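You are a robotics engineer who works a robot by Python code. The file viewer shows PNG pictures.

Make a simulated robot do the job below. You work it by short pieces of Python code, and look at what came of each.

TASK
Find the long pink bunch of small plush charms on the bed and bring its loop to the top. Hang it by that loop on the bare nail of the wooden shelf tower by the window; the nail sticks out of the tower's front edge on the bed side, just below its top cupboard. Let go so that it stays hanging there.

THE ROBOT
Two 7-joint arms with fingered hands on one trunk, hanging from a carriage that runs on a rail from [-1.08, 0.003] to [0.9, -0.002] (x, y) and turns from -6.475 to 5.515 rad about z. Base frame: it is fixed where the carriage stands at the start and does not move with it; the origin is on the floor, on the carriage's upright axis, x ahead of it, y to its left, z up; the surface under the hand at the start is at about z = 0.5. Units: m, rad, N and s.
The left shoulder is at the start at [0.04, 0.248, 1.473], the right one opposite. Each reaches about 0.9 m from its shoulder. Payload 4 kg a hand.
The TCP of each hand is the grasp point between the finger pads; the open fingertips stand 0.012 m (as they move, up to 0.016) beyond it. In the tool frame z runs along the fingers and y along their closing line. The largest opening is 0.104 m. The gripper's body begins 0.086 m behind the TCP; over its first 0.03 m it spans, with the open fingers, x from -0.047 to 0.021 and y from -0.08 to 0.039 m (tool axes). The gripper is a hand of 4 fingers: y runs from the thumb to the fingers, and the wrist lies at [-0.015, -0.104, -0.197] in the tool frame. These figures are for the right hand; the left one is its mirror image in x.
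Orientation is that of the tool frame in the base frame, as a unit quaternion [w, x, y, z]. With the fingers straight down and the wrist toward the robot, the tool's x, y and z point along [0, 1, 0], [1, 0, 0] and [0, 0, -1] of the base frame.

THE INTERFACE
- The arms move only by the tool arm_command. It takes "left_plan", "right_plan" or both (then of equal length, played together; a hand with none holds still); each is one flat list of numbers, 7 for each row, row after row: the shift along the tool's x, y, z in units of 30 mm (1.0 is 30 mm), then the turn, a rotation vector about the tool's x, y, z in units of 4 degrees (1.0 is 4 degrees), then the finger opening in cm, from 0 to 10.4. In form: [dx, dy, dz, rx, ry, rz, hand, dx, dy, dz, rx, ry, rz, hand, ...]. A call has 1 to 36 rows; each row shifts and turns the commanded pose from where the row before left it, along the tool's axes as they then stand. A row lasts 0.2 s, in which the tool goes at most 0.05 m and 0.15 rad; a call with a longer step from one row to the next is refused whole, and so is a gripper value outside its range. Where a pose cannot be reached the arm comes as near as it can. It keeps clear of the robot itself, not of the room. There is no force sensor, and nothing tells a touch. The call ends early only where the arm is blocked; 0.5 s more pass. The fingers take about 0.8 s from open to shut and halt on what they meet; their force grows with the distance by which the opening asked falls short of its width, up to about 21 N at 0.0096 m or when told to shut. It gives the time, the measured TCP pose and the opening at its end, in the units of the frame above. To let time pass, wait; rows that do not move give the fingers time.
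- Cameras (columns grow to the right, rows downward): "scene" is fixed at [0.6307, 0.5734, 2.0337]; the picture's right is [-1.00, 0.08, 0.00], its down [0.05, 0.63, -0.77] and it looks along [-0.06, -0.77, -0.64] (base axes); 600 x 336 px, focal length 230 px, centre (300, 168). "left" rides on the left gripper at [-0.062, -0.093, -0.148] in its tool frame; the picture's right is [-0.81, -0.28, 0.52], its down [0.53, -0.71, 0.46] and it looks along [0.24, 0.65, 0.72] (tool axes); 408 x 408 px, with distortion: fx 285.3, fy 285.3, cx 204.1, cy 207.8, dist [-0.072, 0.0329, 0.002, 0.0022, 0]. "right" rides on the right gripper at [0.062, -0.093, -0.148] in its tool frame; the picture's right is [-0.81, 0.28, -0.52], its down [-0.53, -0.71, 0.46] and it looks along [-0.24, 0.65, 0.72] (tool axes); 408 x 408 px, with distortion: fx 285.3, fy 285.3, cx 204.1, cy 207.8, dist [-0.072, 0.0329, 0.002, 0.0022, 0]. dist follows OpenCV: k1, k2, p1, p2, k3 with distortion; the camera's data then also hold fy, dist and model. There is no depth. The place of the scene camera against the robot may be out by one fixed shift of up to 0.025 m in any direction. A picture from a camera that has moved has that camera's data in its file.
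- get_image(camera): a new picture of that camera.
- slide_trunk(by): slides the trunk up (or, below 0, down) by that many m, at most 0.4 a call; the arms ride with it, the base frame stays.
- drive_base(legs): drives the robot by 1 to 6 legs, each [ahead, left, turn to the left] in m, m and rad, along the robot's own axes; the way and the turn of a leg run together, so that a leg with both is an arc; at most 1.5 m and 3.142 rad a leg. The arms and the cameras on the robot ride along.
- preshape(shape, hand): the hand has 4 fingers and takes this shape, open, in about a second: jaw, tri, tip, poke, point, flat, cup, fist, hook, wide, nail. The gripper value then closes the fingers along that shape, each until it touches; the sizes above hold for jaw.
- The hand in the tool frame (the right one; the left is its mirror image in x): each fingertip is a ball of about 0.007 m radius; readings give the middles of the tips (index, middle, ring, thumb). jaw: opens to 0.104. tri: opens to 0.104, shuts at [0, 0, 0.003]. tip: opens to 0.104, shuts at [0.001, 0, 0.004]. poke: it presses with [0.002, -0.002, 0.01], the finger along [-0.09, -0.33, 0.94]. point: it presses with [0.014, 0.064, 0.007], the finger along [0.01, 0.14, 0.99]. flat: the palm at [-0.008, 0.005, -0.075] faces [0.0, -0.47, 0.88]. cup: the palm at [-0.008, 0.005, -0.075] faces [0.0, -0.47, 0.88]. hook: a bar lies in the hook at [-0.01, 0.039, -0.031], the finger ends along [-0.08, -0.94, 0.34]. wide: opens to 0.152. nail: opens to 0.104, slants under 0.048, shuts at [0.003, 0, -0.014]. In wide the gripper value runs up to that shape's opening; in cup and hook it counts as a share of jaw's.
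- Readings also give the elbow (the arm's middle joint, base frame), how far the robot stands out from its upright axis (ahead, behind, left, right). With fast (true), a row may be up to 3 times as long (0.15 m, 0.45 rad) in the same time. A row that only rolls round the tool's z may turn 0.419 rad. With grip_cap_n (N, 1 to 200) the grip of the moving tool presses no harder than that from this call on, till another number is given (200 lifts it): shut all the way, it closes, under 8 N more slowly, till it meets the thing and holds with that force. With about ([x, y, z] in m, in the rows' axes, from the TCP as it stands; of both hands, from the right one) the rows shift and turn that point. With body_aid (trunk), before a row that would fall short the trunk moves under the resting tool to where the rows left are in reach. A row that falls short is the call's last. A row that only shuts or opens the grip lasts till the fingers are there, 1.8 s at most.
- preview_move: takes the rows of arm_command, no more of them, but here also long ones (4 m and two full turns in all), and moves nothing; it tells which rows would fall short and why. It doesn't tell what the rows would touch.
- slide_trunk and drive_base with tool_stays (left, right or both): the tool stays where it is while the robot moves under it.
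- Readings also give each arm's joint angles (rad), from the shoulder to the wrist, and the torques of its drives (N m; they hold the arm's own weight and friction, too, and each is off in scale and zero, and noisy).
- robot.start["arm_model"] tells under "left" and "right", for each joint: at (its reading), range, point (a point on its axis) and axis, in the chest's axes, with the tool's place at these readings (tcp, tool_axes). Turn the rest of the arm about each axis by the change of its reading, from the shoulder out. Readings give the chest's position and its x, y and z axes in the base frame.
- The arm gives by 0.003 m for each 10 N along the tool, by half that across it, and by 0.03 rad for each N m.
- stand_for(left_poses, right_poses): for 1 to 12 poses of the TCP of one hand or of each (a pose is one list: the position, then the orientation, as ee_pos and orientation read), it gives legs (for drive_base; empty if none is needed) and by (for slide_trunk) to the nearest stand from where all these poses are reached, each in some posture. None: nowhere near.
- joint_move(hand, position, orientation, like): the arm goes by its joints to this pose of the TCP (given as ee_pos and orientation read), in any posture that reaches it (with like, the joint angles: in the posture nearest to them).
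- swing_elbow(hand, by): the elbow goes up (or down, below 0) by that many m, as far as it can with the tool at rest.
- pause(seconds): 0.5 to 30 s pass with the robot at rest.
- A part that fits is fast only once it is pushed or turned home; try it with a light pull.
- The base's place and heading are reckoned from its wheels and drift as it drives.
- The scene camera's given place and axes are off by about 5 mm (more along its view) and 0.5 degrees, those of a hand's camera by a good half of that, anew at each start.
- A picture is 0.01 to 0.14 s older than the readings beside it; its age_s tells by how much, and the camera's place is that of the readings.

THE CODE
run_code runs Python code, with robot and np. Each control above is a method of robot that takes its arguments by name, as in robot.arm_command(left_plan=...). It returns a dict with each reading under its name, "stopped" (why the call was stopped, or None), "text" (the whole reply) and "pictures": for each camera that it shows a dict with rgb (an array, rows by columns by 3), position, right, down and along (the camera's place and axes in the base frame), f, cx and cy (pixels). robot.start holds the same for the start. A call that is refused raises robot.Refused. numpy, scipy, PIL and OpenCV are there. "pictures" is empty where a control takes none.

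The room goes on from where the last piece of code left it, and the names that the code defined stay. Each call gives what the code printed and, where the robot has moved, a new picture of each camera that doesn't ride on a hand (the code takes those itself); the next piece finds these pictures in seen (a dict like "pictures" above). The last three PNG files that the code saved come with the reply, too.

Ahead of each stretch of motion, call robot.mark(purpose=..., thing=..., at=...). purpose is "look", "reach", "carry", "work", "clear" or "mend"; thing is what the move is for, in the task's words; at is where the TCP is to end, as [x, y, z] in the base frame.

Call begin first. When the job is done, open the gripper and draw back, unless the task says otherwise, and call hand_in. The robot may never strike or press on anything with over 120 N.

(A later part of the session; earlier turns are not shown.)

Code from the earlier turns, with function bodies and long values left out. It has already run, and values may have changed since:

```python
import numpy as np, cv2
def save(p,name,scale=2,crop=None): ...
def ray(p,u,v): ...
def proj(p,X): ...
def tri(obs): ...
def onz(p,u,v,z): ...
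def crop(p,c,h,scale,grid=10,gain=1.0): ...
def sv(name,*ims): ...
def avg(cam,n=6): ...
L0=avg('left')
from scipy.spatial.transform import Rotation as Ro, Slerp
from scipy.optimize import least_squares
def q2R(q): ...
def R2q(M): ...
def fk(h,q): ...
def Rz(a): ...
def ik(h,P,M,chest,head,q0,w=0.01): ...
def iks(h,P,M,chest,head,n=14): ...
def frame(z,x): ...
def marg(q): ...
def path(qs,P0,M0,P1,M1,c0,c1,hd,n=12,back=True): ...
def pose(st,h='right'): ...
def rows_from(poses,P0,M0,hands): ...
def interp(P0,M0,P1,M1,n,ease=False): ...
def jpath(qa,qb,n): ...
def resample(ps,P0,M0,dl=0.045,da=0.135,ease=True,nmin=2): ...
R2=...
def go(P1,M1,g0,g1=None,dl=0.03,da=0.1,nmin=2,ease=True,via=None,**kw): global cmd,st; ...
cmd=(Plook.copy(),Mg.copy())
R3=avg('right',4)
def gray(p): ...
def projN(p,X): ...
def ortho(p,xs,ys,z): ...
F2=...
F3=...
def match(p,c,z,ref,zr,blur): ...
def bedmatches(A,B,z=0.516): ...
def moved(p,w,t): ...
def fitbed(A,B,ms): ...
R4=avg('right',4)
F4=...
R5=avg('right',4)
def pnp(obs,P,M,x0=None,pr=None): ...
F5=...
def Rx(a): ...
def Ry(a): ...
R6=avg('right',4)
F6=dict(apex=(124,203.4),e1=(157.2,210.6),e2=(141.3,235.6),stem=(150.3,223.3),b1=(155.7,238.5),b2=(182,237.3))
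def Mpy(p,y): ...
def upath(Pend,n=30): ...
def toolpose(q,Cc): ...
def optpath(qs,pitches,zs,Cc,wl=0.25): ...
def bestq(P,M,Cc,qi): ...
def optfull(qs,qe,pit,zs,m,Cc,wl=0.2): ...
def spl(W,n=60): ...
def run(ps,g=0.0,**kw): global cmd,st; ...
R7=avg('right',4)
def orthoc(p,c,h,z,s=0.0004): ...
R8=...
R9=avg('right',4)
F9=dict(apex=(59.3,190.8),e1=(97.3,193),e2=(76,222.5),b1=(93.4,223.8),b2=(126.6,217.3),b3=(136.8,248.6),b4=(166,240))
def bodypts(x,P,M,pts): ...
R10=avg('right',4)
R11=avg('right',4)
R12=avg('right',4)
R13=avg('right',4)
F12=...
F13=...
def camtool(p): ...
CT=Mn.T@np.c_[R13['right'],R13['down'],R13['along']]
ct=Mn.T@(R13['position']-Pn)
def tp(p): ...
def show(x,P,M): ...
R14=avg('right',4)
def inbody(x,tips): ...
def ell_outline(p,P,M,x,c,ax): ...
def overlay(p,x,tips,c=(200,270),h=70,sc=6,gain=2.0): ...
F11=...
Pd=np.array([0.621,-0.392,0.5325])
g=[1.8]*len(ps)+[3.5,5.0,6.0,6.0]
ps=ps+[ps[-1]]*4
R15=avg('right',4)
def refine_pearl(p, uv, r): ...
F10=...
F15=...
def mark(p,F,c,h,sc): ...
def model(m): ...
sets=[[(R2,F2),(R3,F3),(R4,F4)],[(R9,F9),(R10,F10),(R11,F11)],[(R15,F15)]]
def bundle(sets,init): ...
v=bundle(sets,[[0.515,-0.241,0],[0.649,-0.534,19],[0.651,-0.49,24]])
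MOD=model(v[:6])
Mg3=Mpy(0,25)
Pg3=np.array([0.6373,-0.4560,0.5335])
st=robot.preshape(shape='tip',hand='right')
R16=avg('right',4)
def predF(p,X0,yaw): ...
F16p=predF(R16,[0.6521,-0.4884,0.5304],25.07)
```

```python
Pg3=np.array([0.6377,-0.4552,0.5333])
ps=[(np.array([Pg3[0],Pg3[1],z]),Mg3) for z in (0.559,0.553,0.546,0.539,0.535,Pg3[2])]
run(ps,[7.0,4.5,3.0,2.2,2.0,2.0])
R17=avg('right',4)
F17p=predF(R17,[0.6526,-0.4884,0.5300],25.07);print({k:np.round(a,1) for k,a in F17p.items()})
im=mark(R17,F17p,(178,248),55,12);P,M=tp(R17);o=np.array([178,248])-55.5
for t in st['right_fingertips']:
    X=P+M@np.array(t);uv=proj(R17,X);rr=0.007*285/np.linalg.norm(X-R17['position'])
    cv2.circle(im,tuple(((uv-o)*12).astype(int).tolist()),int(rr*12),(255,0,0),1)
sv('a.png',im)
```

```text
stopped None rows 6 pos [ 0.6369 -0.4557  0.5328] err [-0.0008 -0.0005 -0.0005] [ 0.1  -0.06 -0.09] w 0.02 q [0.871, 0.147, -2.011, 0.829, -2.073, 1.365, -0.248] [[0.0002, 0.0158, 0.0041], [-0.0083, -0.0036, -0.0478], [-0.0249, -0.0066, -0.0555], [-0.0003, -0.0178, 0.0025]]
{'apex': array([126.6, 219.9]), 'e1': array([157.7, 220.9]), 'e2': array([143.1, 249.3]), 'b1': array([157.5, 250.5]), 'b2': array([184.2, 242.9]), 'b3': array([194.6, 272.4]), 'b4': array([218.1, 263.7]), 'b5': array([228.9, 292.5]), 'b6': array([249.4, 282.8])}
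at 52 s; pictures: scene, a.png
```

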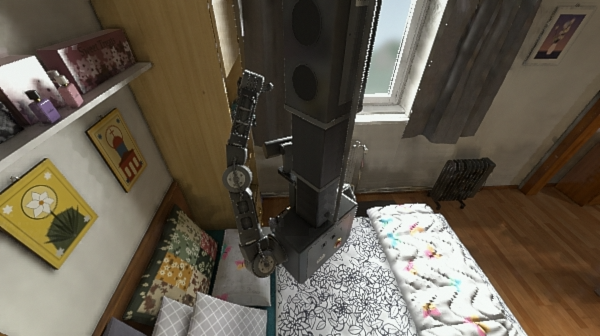

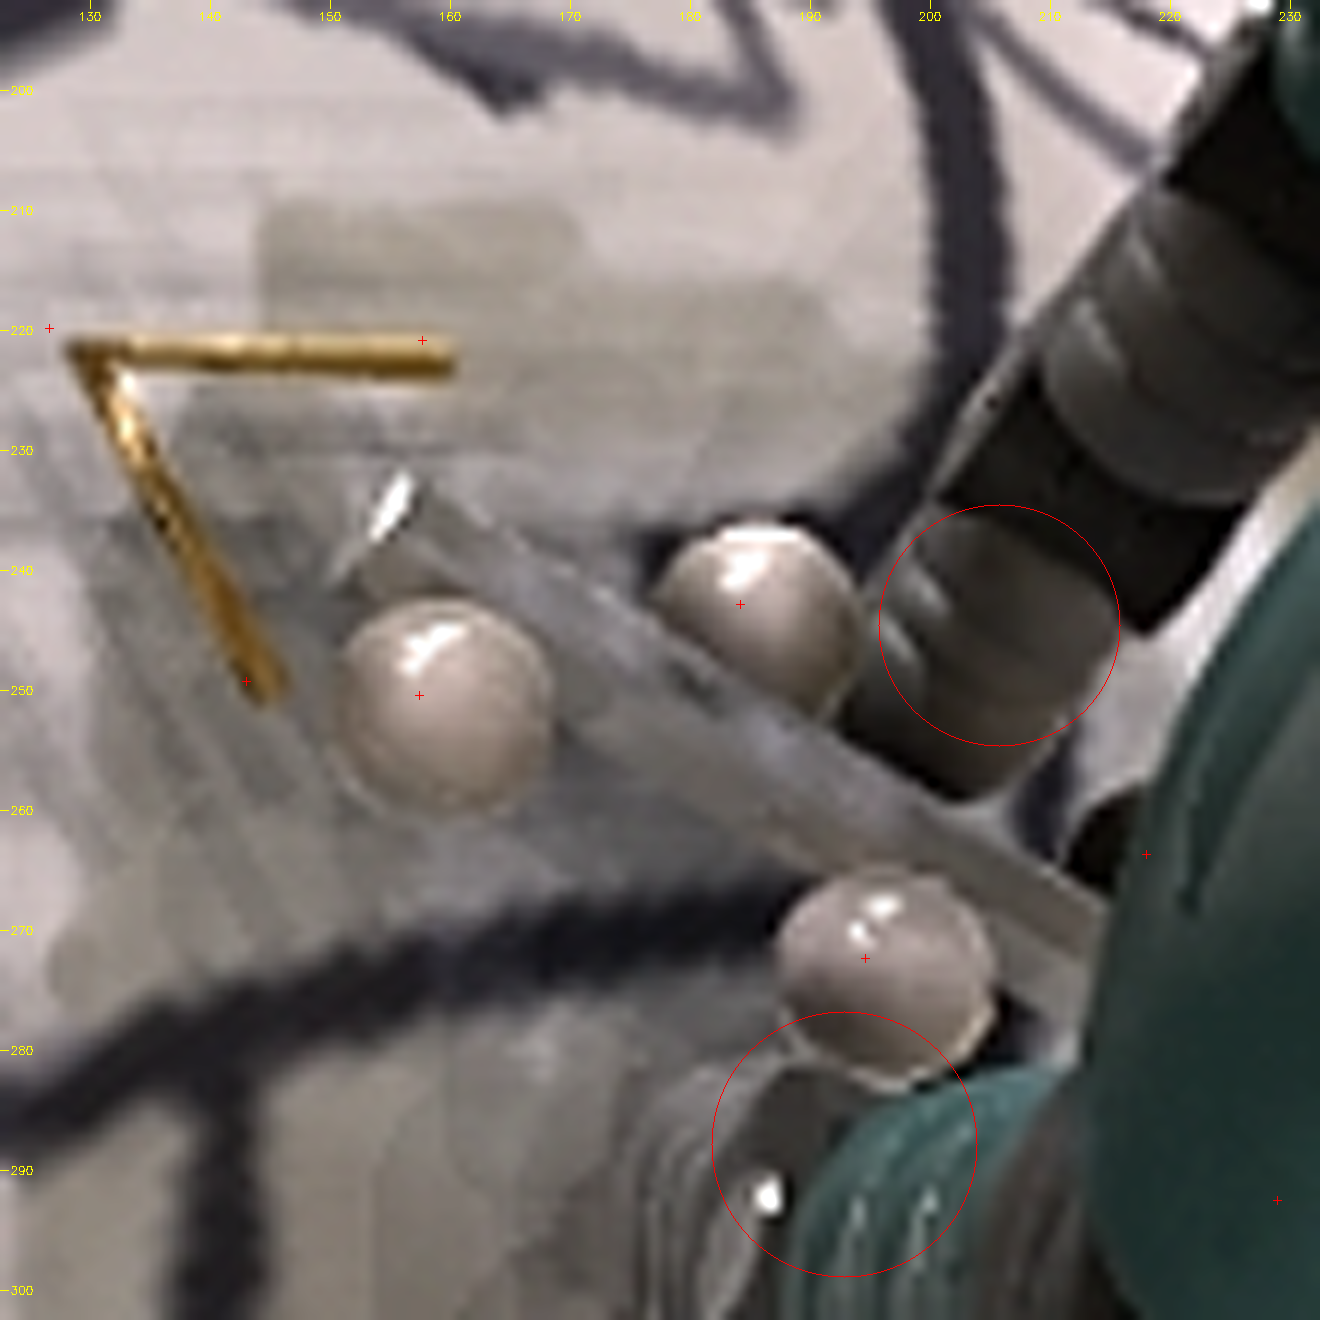

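```python
IM=dict(R2=R2,R3=R3,R4=R4,R5=R5,R6=R6,R7=R7,R8=R8,R9=R9,R10=R10,R11=R11,R12=R12,R13=R13,R14=R14,R15=R15,R16=R16,R17=R17)
hand=np.zeros((408,408),np.uint8)
cv2.fillPoly(hand,[np.array([(172,265),(192,200),(225,165),(268,134),(305,134),(408,168),(408,408),(370,375),(310,312),(250,352),(200,378),(150,392),(142,360),(160,300)])],1)
def mask_of(p):
    im=p['rgb'].astype(int);sat=(im.max(2)-im.min(2))>38
    return cv2.dilate((hand|sat).astype(np.uint8),np.ones((5,5)))
MS={k:mask_of(p) for k,p in IM.items()};GR={k:gray(p) for k,p in IM.items()}
def patch(k,cx,cy,s,n,z=0.512):
    X,Y=np.meshgrid(cx+s*np.arange(-n,n+1),cy+s*np.arange(-n,n+1));uv=projN(IM[k],np.c_[X.ravel(),Y.ravel(),np.full(X.size,z)]).astype(np.float32)
    U,V=uv[:,0].reshape(X.shape),uv[:,1].reshape(X.shape)
    return cv2.remap(GR[k],U,V,cv2.INTER_LINEAR),cv2.remap(MS[k],U,V,cv2.INTER_NEAREST,borderValue=1)
tracks=[]
for cx in np.arange(0.3,0.72,0.016):
    for cy in np.arange(-0.575,-0.12,0.016):
        X=np.array([[cx,cy,0.512]]);vis=[]
        for k,p in IM.items():
            d=X[0]-p['position'];dn=np.linalg.norm(d)
            if d@p['along']<0.72*dn or -d[2]<0.45*dn: continue
            u,vv=projN(p,X)[0]
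            if 12<u<396 and 12<vv<396 and not MS[k][int(vv),int(u)]: vis.append((dn*dn/-d[2],k))
        if len(vis)<2: continue
        vis.sort();s=np.median([a for a,_ in vis])/285/1.6;s=max(s,0.0006)
        good=[k for _,k in vis if patch(k,cx,cy,s,16)[1].mean()<0.02]
        if len(good)<2: continue
        ref=good[len(good)//3];T=patch(ref,cx,cy,s,16)[0]
        ev=cv2.cornerMinEigenVal(T,31)[16,16]
        if T.std()<10: continue
        ob=[(ref,projN(IM[ref],X)[0])]
        for k in good:
            if k==ref: continue
            m=cv2.matchTemplate(patch(k,cx,cy,s,28)[0],T,cv2.TM_CCOEFF_NORMED);j,i=np.unravel_index(m.argmax(),m.shape)
            if m.max()<0.92 or not(0<i<24 and 0<j<24): continue
            H=np.array([[m[j,i-1]-2*m[j,i]+m[j,i+1],(m[j+1,i+1]+m[j-1,i-1]-m[j+1,i-1]-m[j-1,i+1])/4],[0,m[j-1,i]-2*m[j,i]+m[j+1,i]]]);H[1,0]=H[0,1]
            if np.linalg.eigvalsh(H).max()>-0.012: continue
            dd=-np.linalg.solve(H,[(m[j,i+1]-m[j,i-1])/2,(m[j+1,i]-m[j-1,i])/2])
            ob.append((k,projN(IM[k],X+[(i+dd[0]-12)*s,(j+dd[1]-12)*s,0])[0]))
        if len(ob)>=2: tracks.append((X[0],ob))
from collections import Counter
print(len(tracks),Counter(k for _,ob in tracks for k,_ in ob))
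print('R7 with',Counter(k for _,ob in tracks if any(a=='R7' for a,_ in ob) for k,_ in ob))
print('R2 with',Counter(k for _,ob in tracks if any(a in('R2','R3','R4','R6') for a,_ in ob) for k,_ in ob))
```

```text
331 Counter({'R2': 165, 'R6': 163, 'R3': 142, 'R4': 128, 'R5': 127, 'R10': 102, 'R11': 86, 'R12': 85, 'R13': 80, 'R14': 77, 'R15': 77, 'R16': 69, 'R9': 65, 'R17': 61, 'R8': 54, 'R7': 1})
R7 with Counter({'R12': 1, 'R15': 1, 'R11': 1, 'R16': 1, 'R10': 1, 'R13': 1, 'R14': 1, 'R7': 1})
R2 with Counter({'R2': 165, 'R6': 163, 'R3': 142, 'R4': 128, 'R5': 127, 'R15': 2, 'R14': 1, 'R13': 1})
at 52 s; pictures: none, as the robot has not moved
```

```python
def tipview(p,tips,PM=None,which=(0,3),h=22,sc=12,gain=2.0,d=np.zeros(3)):
    P,M=tp(p) if PM is None else PM;out=[]
    for w in which:
        X=P+M@(np.array(tips[w])+d);uv=proj(p,X);c=np.round(uv).astype(int)
        im=crop(p,c,h,sc,gain=gain);o=c-h-0.5
        rng=np.random.default_rng(0);dd=rng.normal(size=(3000,3));dd/=np.linalg.norm(dd,axis=1)[:,None]
        hull=cv2.convexHull(projN(p,X+0.007*dd).astype(np.float32))[:,0]
        cv2.polylines(im,[((hull-o)*sc).astype(np.int32)],True,(255,0,0),1);out.append(im)
    return np.vstack(out)
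s0=robot.start
TR=[[0.0062,0.0585,0.003],[-0.011,0.059,0.0036],0,[0,-0.0589,0.0015]];TL=[[-0.006,0.0585,0.003],[0.011,0.059,0.0036],0,[0,-0.0589,0.0015]]
sv('a.png',tipview(R2,TR),tipview(R16,[[0.0007,0.0587,0.002],0,0,[0.0002,-0.0591,0.0008]]),tipview(L0,TL,(np.array(s0['left_ee_pos']),q2R(s0['left_orientation'])),gain=1.3))
sv('b.png',tipview(R3,[[0.0057, 0.0346, 0.0041],0,0,[0.0, -0.0349, 0.0029]]),tipview(R4,[[0.0069, 0.0255, 0.0041],0,0,[-0.0004, -0.0276, 0.0029]]),tipview(R7,[[0.0041, -0.002, 0.0022],0,0,[-0.002, 0.0019, -0.0005]]))
```

```text
at 52 s; pictures: a.png, b.png
```

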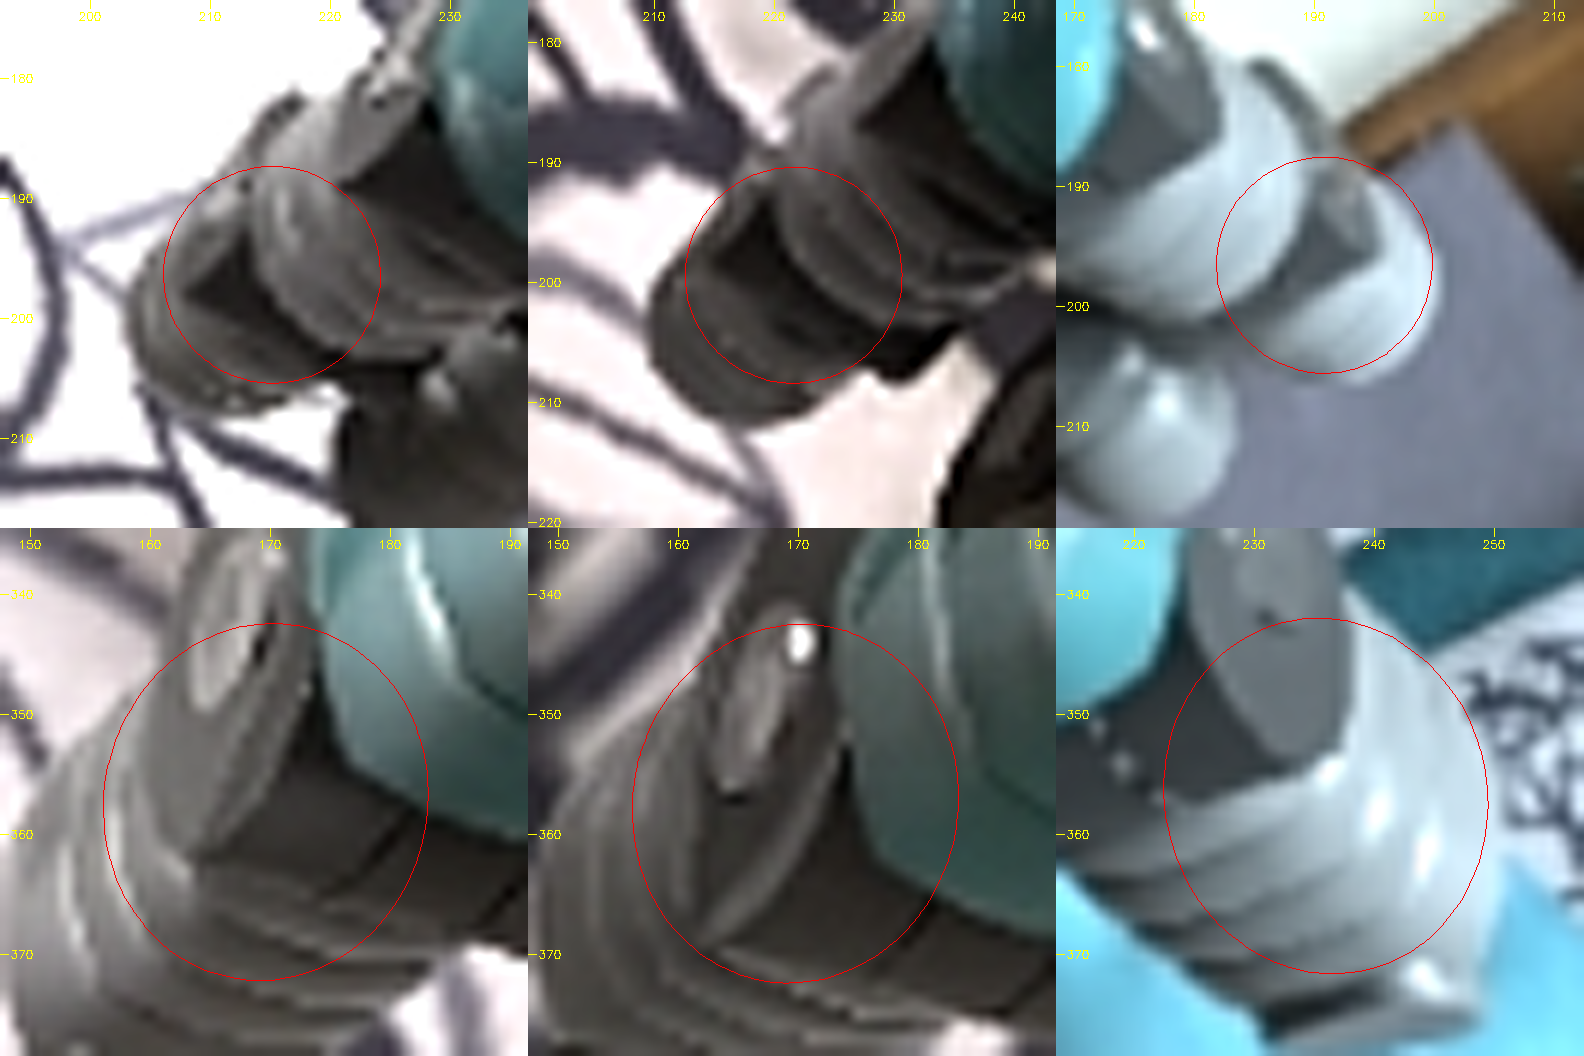

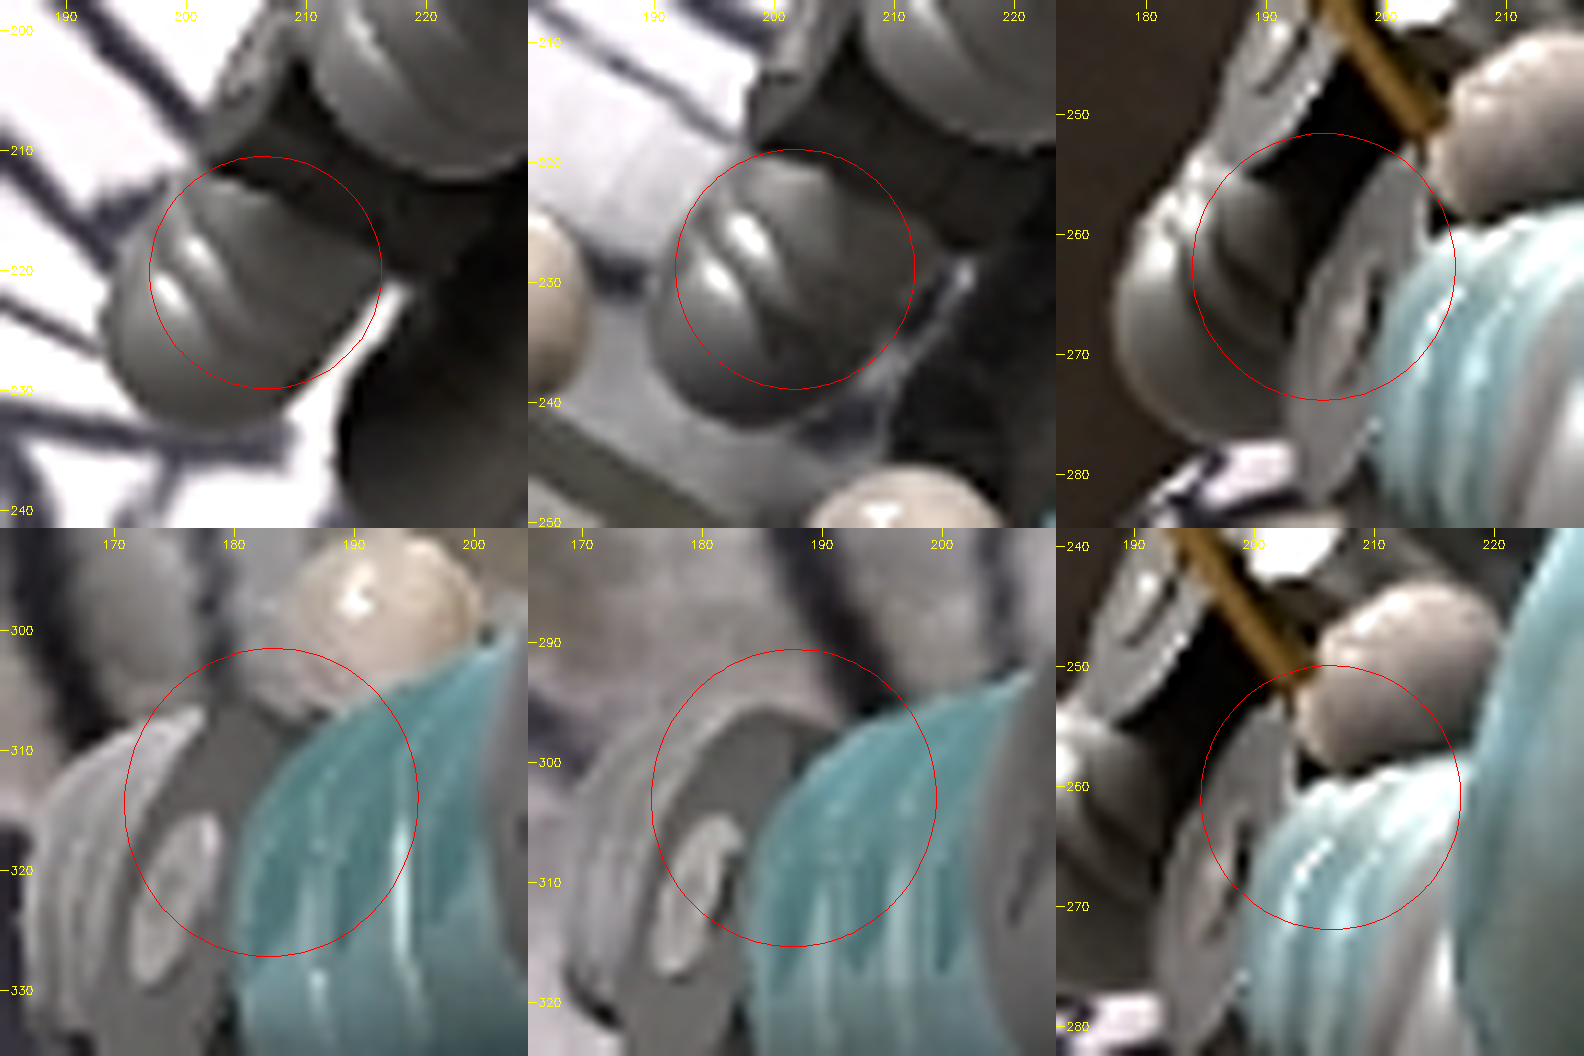

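```python
F17=dict(apex=(128.5,221.6),e1=(160.3,222.4),e2=(144.9,250.9),b1=(159.2,251.8),b2=(185.7,244.6),b3=(196.2,273.9))
x17=pnp([(R17,F17)],*tp(R17),np.r_[0.035,0,0,0,0,0])
for nm,p,F in (('R4',R4,F4),('R5',R5,F5),('R6',R6,F6),('R11',R11,F11),('R12',R12,F12),('R13',R13,F13),('R15',R15,F15)):
    print(nm,end=' ');xx=pnp([(p,{k:a for k,a in F.items() if k!='stem'})],*tp(p),np.r_[0.06,0,0,0,0,0])
    Qb=Ro.from_rotvec(xx[3:]).as_matrix();print('    stem at x=0',((xx[:3]-Qb[:,0]*xx[0]/Qb[0,0])*1000).round(1))
# mount fit from fingertips
obs=[([0.0062,0.0585,0.003],(-3.2,2.9),0.8),([0.0007,0.0587,0.002],(-3.2,3.5),0.8),([0.0057,0.0346,0.0041],(-4,4),1),([0.0069,0.0255,0.0041],(-3,3.7),1),([0.0041,-0.002,0.0022],(-6,4),1.2),([0.0002,0.0158,0.0041],(-3.7,5.4),1.2),
     ([0,-0.0589,0.0015],(-8,8.5),1.5),([0,-0.0349,0.0029],(-7.5,6.5),1.5),([-0.0004,-0.0276,0.0029],(-6.5,5.5),1.5),([-0.0003,-0.0178,0.0025],(-6,5),1.5)]
p0=dict(R17);p0.update(position=ct,right=CT[:,0],down=CT[:,1],along=CT[:,2])
def f(c):
    r=[c[:3]/0.005,c[3:]/0.003]
    for X,dv,s in obs: r.append((projN(moved(p0,c[:3],c[3:]),np.array([X]))[0]-projN(p0,np.array([X]))[0]-dv)/s)
    return np.concatenate(r)
s=least_squares(f,np.zeros(6),x_scale=0.001);print(s.x,np.sqrt(np.diag(np.linalg.inv(s.jac.T@s.jac))),s.fun.round(1))
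cm=s.x
def fix(p,c=None):
    c=cm if c is None else c;P,M=tp(p);return moved(p,M@c[:3],M@c[3:])
xx=pnp([(fix(R17),F17)],*tp(R17),x17);Qb=Ro.from_rotvec(xx[3:]).as_matrix();print('stem at x=0',((xx[:3]-Qb[:,0]*xx[0]/Qb[0,0])*1000).round(1))
Qb=Ro.from_rotvec(x17[3:]).as_matrix();print('raw stem at x=0',((x17[:3]-Qb[:,0]*x17[0]/Qb[0,0])*1000).round(1))
```

```text
t mm [35.  -0.9  2.7] rot deg [-3.6  0.2  0.4] sd [0.2 0.7 1.2] [1.6 1.4 0.7] rms 0.2
R4 t mm [45.4  0.7 -1.7] rot deg [-1.5 -0.2  0.9] sd [0.2 0.6 0.9] [1.3 0.9 0.5] rms 0.24
    stem at x=0 [ 0.  -0.  -1.9]
R5 t mm [45.8 -6.6 -4.9] rot deg [ 7.2  0.1 -0.2] sd [0.2 0.5 0.9] [1.1 1.  0.6] rms 0.38
    stem at x=0 [ 0.  -6.4 -4.9]
R6 t mm [ 43.1  -4.3 -13.3] rot deg [9.3 5.3 4.6] sd [0.2 0.8 1.2] [1.1 1.  0.6] rms 0.47
    stem at x=0 [ 0.  -8.  -9.6]
R11 t mm [103.   20.    0.6] rot deg [-2.   0.8 -0.6] sd [0.1 0.4 0.5] [1.1 0.6 0.4] rms 0.21
    stem at x=0 [ 0.  21.1  2.1]
R12 t mm [101.4   7.   -0.4] rot deg [-1.4  2.9 -5. ] sd [0.1 0.4 0.5] [1.1 0.6 0.4] rms 0.37
    stem at x=0 [ 0.  16.   4.6]
R13 t mm [ 94.8   5.5 -30.1] rot deg [ 4.2 18.3 -4.1] sd [0.2 0.4 0.5] [0.7 0.4 0.4] rms 0.57
    stem at x=0 [ 0.  11.4  1.6]
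R15 t mm [98.5  0.9  1.6] rot deg [-1.2  0.9 -6.3] sd [0.1 0.3 0.5] [1.1 0.6 0.4] rms 0.24
    stem at x=0 [ 0.  11.8  3.1]
[ 0.0003 -0.0011 -0.005  -0.0023  0.0045 -0.0001] [0.0045 0.0048 0.0039 0.0009 0.0009 0.0012] [ 0.1 -0.2 -1.  -0.8  1.5 -0.  -0.3  0.3 -0.2 -0.3 -0.  -0.3 -1.3  0.2
  0.8  0.7 -0.6 -0.9  0.5 -0.4  0.9 -0.1  0.5  0.3  0.4  0.4]
t mm [33.   3.8  2.5] rot deg [-3.6  0.1  0.2] sd [0.2 0.7 1.2] [1.6 1.4 0.7] rms 0.2
stem at x=0 [0.  3.7 2.6]
raw stem at x=0 [ 0.  -1.1  2.8]
at 52 s; pictures: none, as the robot has not moved
```

```python
Pg4=Pg3+Mg3@np.array([0,0.0033,-0.0018])
run([(Pg4,Mg3)]*3,[1.6,1.2,0.0],grip_cap_n=7)
R18=avg('right',4)
def tipsmark(im,p,tips,c,h,sc):
    P,M=tp(p);pf=fix(p);o=np.array(c)-h-0.5
    for t in (tips[0],tips[3]):
        X=P+M@np.array(t);uv=proj(pf,X);rr=0.007*285/np.linalg.norm(X-pf['position'])
        cv2.circle(im,tuple(((uv-o)*sc).astype(int).tolist()),int(rr*sc),(255,0,0),1)
    return im
sv('a.png',tipsmark(crop(R18,(175,248),55,12,gain=1.8),R18,st['right_fingertips'],(175,248),55,12))
```

```text
stopped None rows 3 pos [ 0.6357 -0.4589  0.5353] err [ 0.001  -0.0023  0.0002] [ 0.1  -0.06 -0.09] w 0.0113 q [0.878, 0.162, -2.011, 0.853, -2.075, 1.368, -0.241] [[0.0015, 0.0087, 0.0023], [-0.0079, -0.0039, -0.0522], [-0.0252, -0.0068, -0.0598], [0.0007, -0.008, 0.0018]]
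at 54 s; pictures: scene, a.png
```

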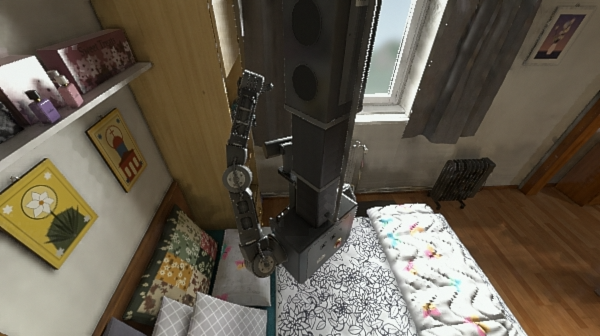

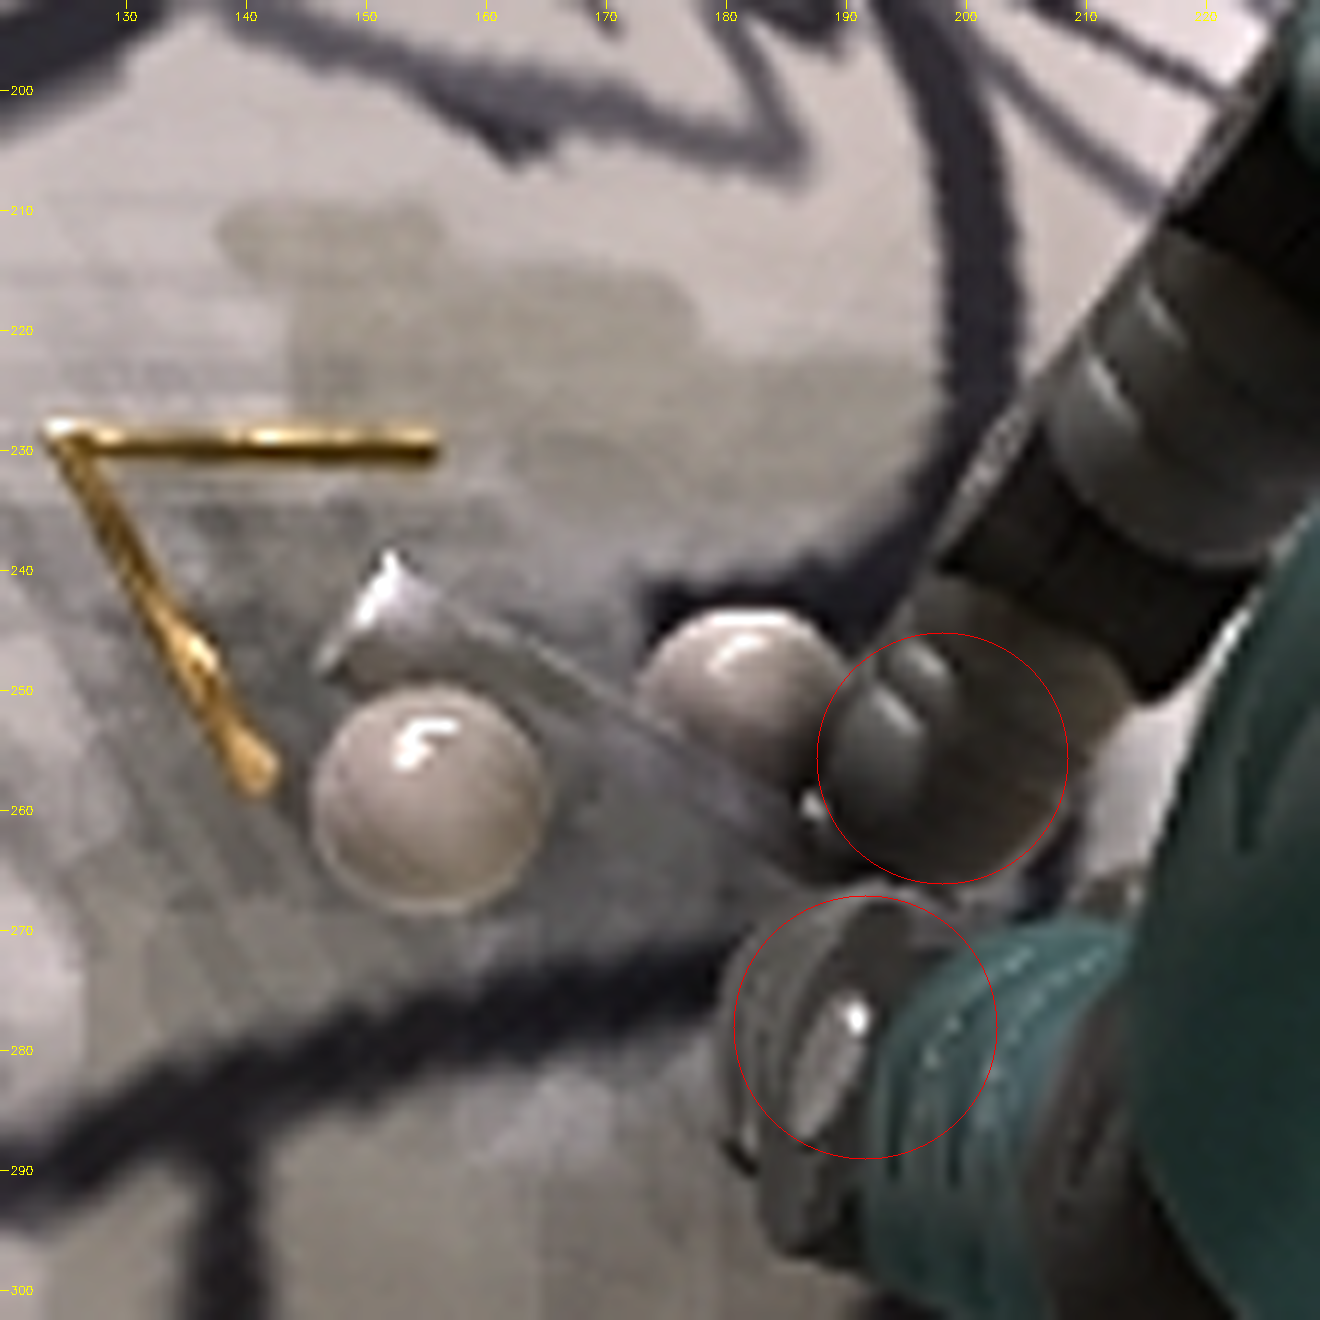

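```python
F18=dict(apex=(124,228.7),e1=(156,229.8),e2=(141.2,258),b1=(155.3,259),b2=(181.5,251.7))
def report(p,F,x0):
    xx=pnp([(fix(p),F)],*tp(p),x0);Qb=Ro.from_rotvec(xx[3:]).as_matrix();print('  stem at x=0',((xx[:3]-Qb[:,0]*xx[0]/Qb[0,0])*1000).round(1));return xx
x18=report(R18,F18,x17)
P,M=tp(R18);print(P+M@x18[:3],'before',tp(R17)[0]+tp(R17)[1]@xx[:3] if 0 else '')
x17f=report(R17,F17,x17);print(tp(R17)[0]+tp(R17)[1]@x17f[:3])
R18b=avg('right',6)
sv('a.png',crop(R18b,(190,262),22,24,gain=3.0))
```

```text
t mm [32.9 -0.8  4.7] rot deg [0.4 0.8 0.1] sd [0.3 0.9 1.5] [1.7 1.4 0.7] rms 0.26
  stem at x=0 [ 0.  -0.9  5.2]
[ 0.6501 -0.4871  0.5314] before 
t mm [33.   3.8  2.5] rot deg [-3.6  0.1  0.2] sd [0.2 0.7 1.2] [1.6 1.4 0.7] rms 0.2
  stem at x=0 [0.  3.7 2.6]
[ 0.6465 -0.4872  0.5291]
at 54 s; pictures: a.png
```

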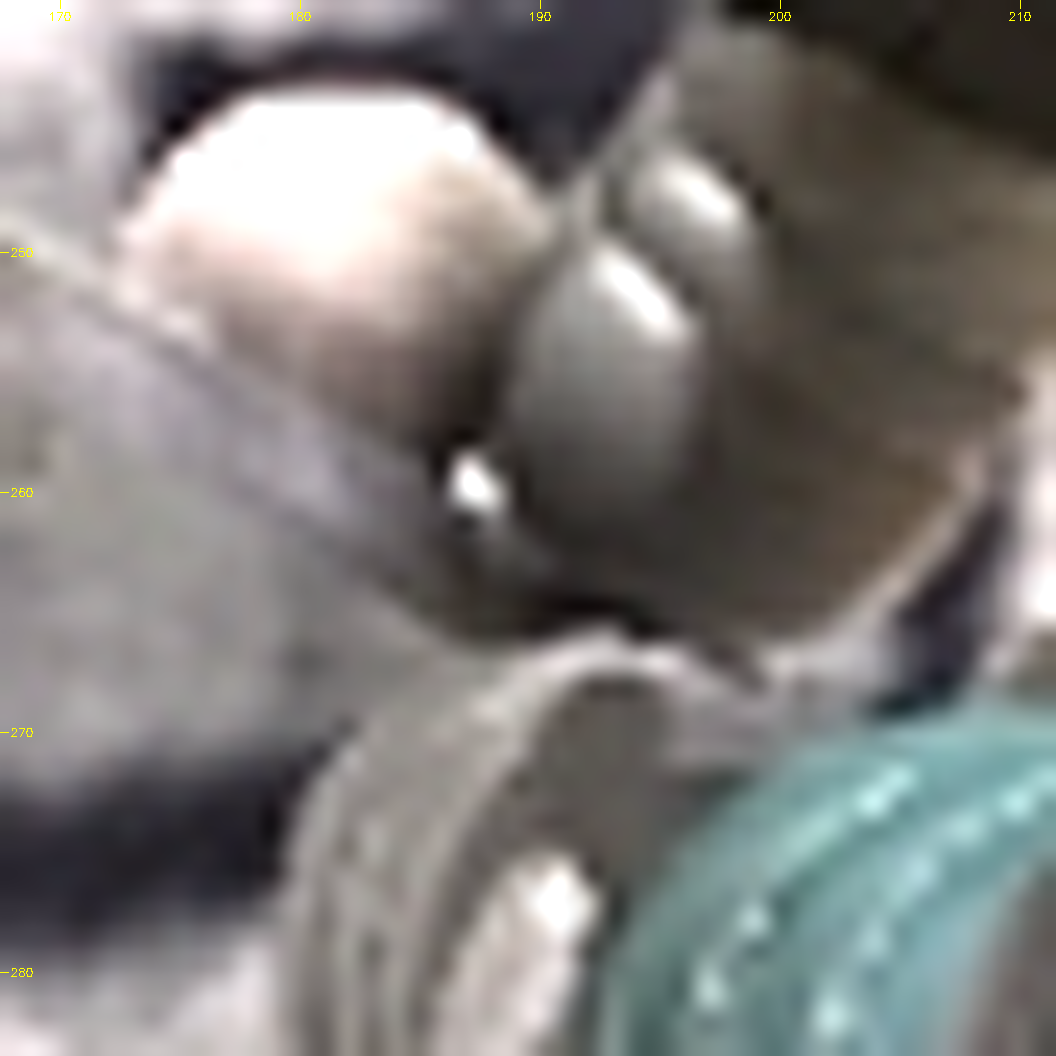

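```python
Pg5=Pg4+Mg3@np.array([0,-0.0008,0.0026])
run([(Pg4,Mg3),(Pg5,Mg3),(Pg5,Mg3),(Pg5,Mg3)],[1.3,1.3,1.3,0.0],grip_cap_n=7)
R19=avg('right',4)
sv('a.png',tipsmark(crop(R19,(175,248),55,12,gain=1.8),R19,st['right_fingertips'],(175,248),55,12))
```

```text
stopped None rows 4 pos [ 0.6366 -0.4584  0.5327] err [ 0.0012 -0.0021  0.0002] [ 0.13 -0.22 -0.09] w 0.01 q [0.871, 0.152, -2.011, 0.834, -2.073, 1.363, -0.246] [[0.001, 0.0096, 0.0026], [-0.008, -0.0038, -0.0544], [-0.0258, -0.0059, -0.0626], [0.0019, -0.0089, 0.0022]]
at 56 s; pictures: scene, a.png
```

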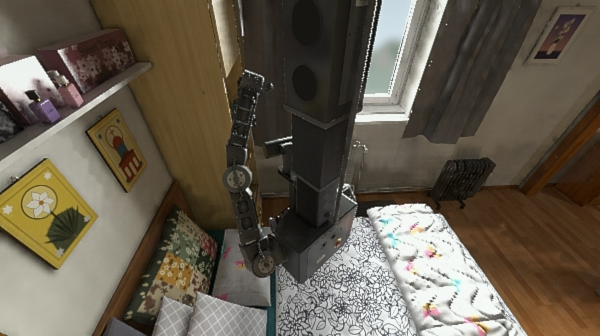

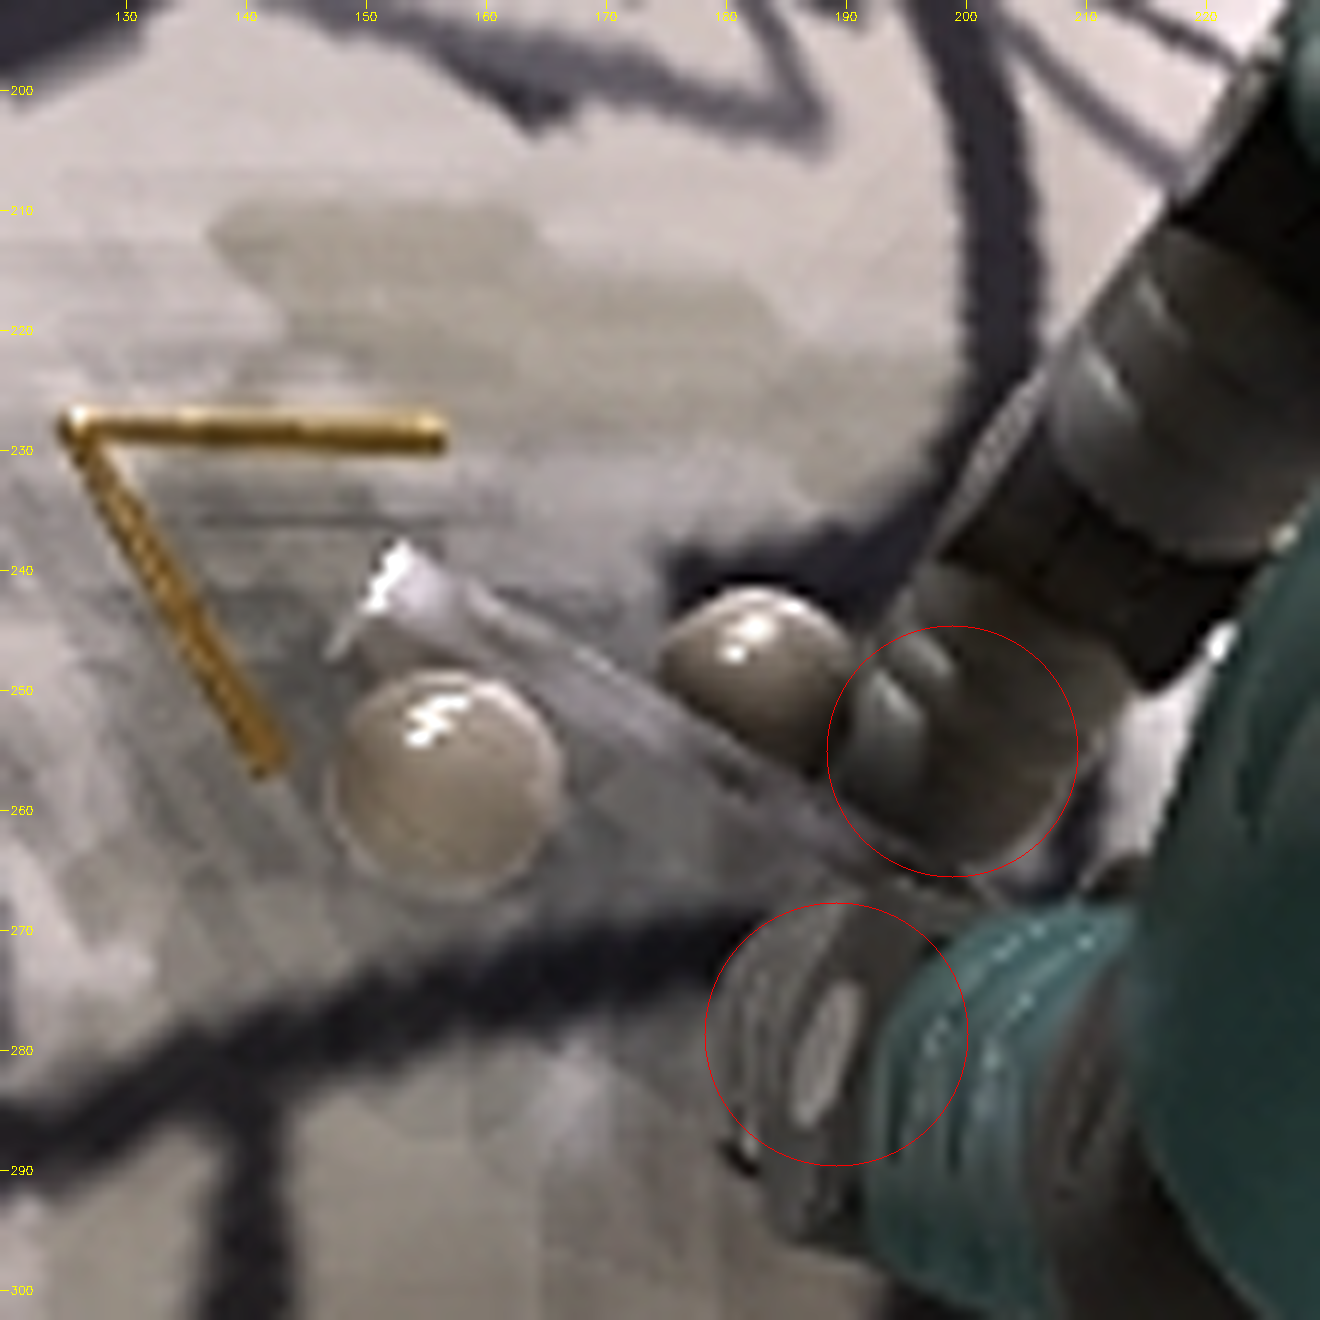

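```python
F19=dict(apex=(124.8,227.7),e1=(156.7,228.8),e2=(142.3,256.3),b1=(156.5,257.7),b2=(182.7,250))
x19=report(R19,F19,x18)
u=Mg3[:,0];A0=cmd[0]
def wp(s,z,p): return np.r_[(A0+u*s)[:2],z,p,25]
WA=[wp(0,A0[2],0),wp(0.003,0.58,10),wp(0.015,0.63,22),wp(0.035,0.68,35)]
WB=[WA[-1],wp(0.06,0.725,48),wp(0.08,0.76,61),wp(0.09,0.785,71),wp(0.095,0.82,77)]
ps=resample(spl(WA),*cmd,dl=0.018,da=0.07);psB=resample(spl(WB),*ps[-1],dl=0.015,da=0.07)
pv=robot.preview_move(right_plan=rows_from(ps+psB,*cmd,0));print(len(ps),len(psB),pv['text'])
if 'every row' in pv['text']:
    robot.mark(purpose='carry',thing='pink bunch of plush charms, loop to the top',at=[0.86,-0.614,1.60])
    run(ps)
    R20=avg('right',4);save(R20,'r.png',2)
    sv('a.png',tipsmark(crop(R20,(175,248),55,12,gain=1.8),R20,st['right_fingertips'],(175,248),55,12))
```

```text
t mm [32.8  0.1  4.3] rot deg [ 1.6 -0.8  0.1] sd [0.3 0.9 1.5] [1.6 1.4 0.7] rms 0.24
  stem at x=0 [0.  0.  3.8]
11 14 every row is in reach
right fingertips at the last pose, as now bent (base frame): [[0.668, -0.551, 0.82], [0.656, -0.493, 0.824], [0.653, -0.481, 0.809], [0.685, -0.542, 0.82]]
stopped None rows 11 pos [ 0.6501 -0.4892  0.6799] err [-0.0001 -0.0012 -0.0001] [-0.05 -0.16  0.06] w 0.0074 q [1.124, 0.365, -2.135, 1.548, -2.459, 1.688, 0.483] [[0.0011, 0.0089, 0.0029], [-0.0084, -0.0021, -0.0583], [-0.0254, -0.0035, -0.066], [0.0004, -0.0076, 0.0022]]
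at 58 s; pictures: scene, r.png, a.png
```

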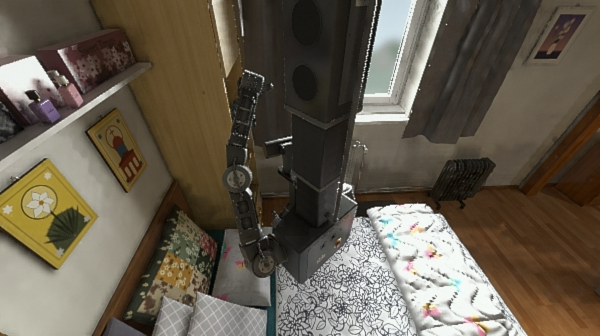

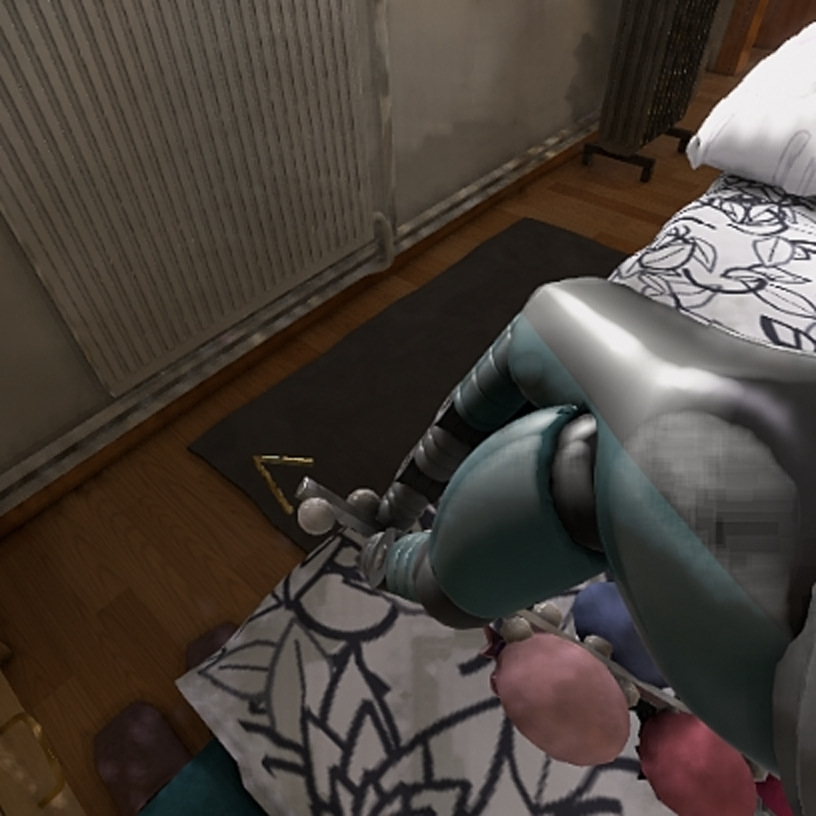

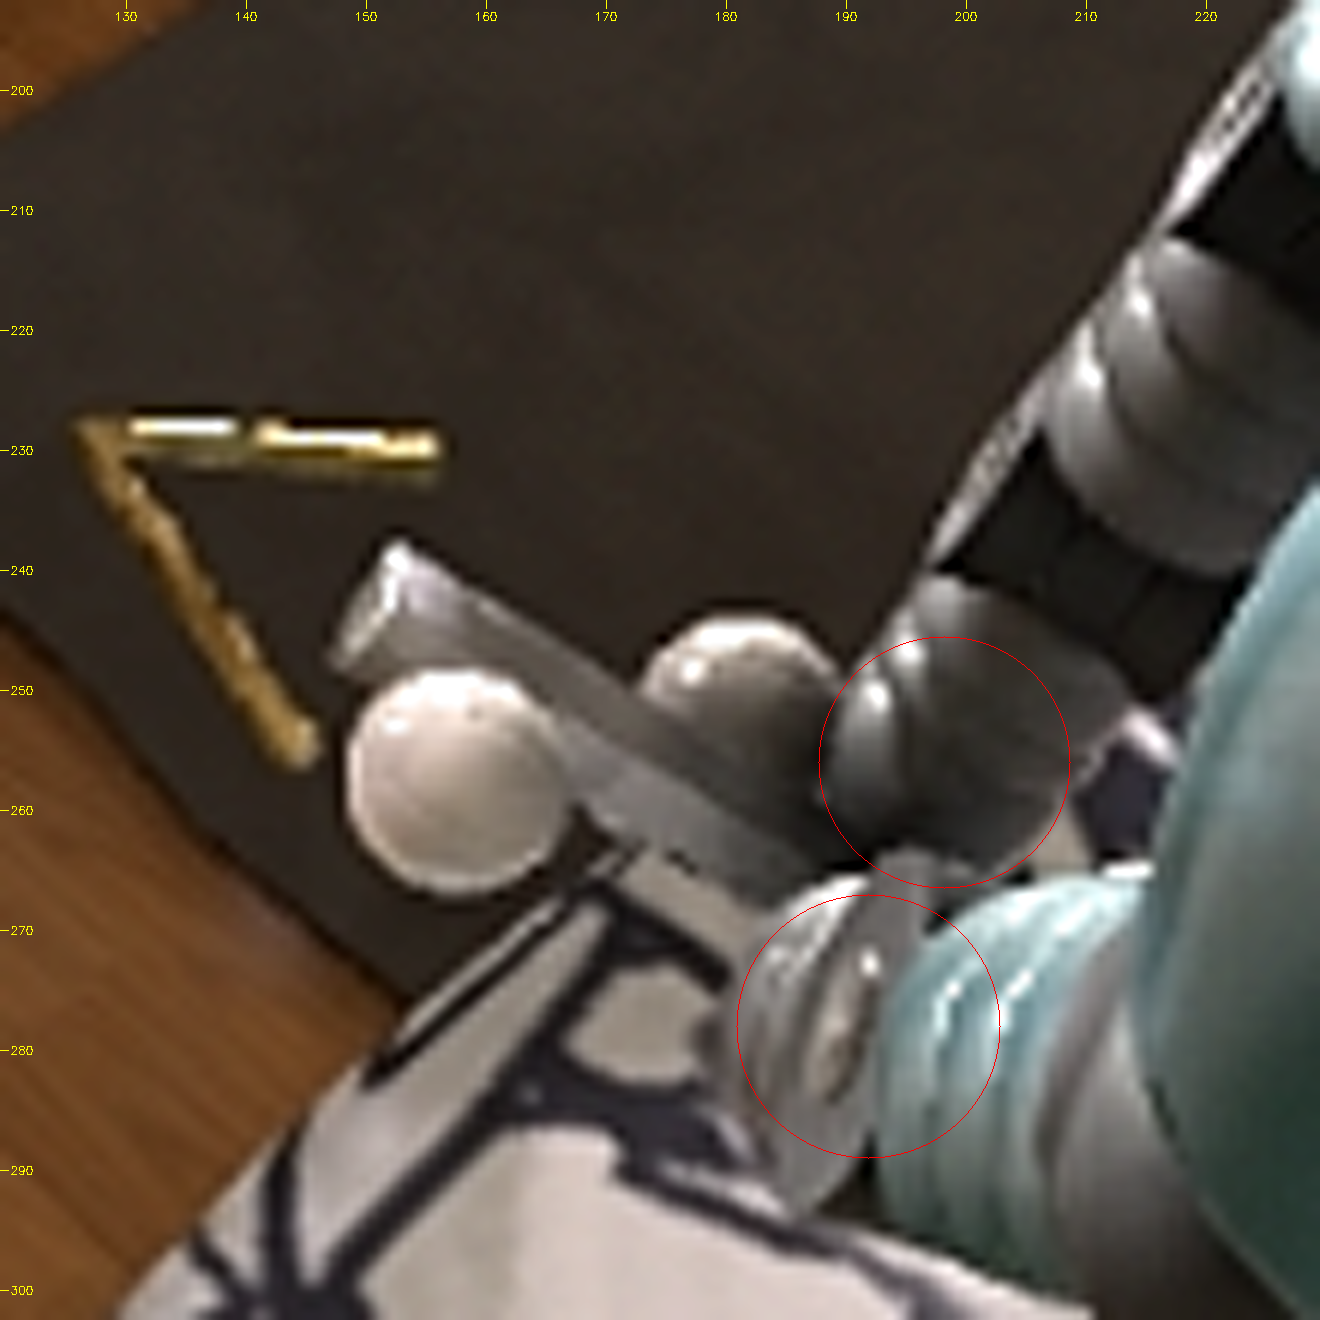

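```python
F20=dict(apex=(126.6,228.4),e1=(156,230.5),e2=(145,255.8),b1=(157.8,257.5),b2=(181.5,252.3))
x20=report(R20,F20,x19)
run(psB)
R21=avg('right',4);save(R21,'r.png',2)
sv('a.png',tipsmark(crop(R21,(175,248),55,12,gain=1.8),R21,st['right_fingertips'],(175,248),55,12))
```

```text
t mm [31.8  1.1  6.3] rot deg [10.9  2.5 -0.3] sd [0.3 0.9 1.5] [1.3 1.1 0.6] rms 0.28
  stem at x=0 [0.  1.1 7.7]
stopped None rows 14 pos [ 0.6757 -0.5426  0.8195] err [ 0.0001 -0.0002 -0.0005] [-0.1  -0.07  0.4 ] w 0.0001 q [1.342, 0.241, -2.398, 1.635, -2.608, 2.012, 1.019] [[0.0006, 0.0051, 0.0042], [-0.0086, -0.0033, -0.0503], [-0.0249, -0.0068, -0.0584], [-0.0004, -0.0049, 0.0035]]
at 63 s; pictures: scene, r.png, a.png
```

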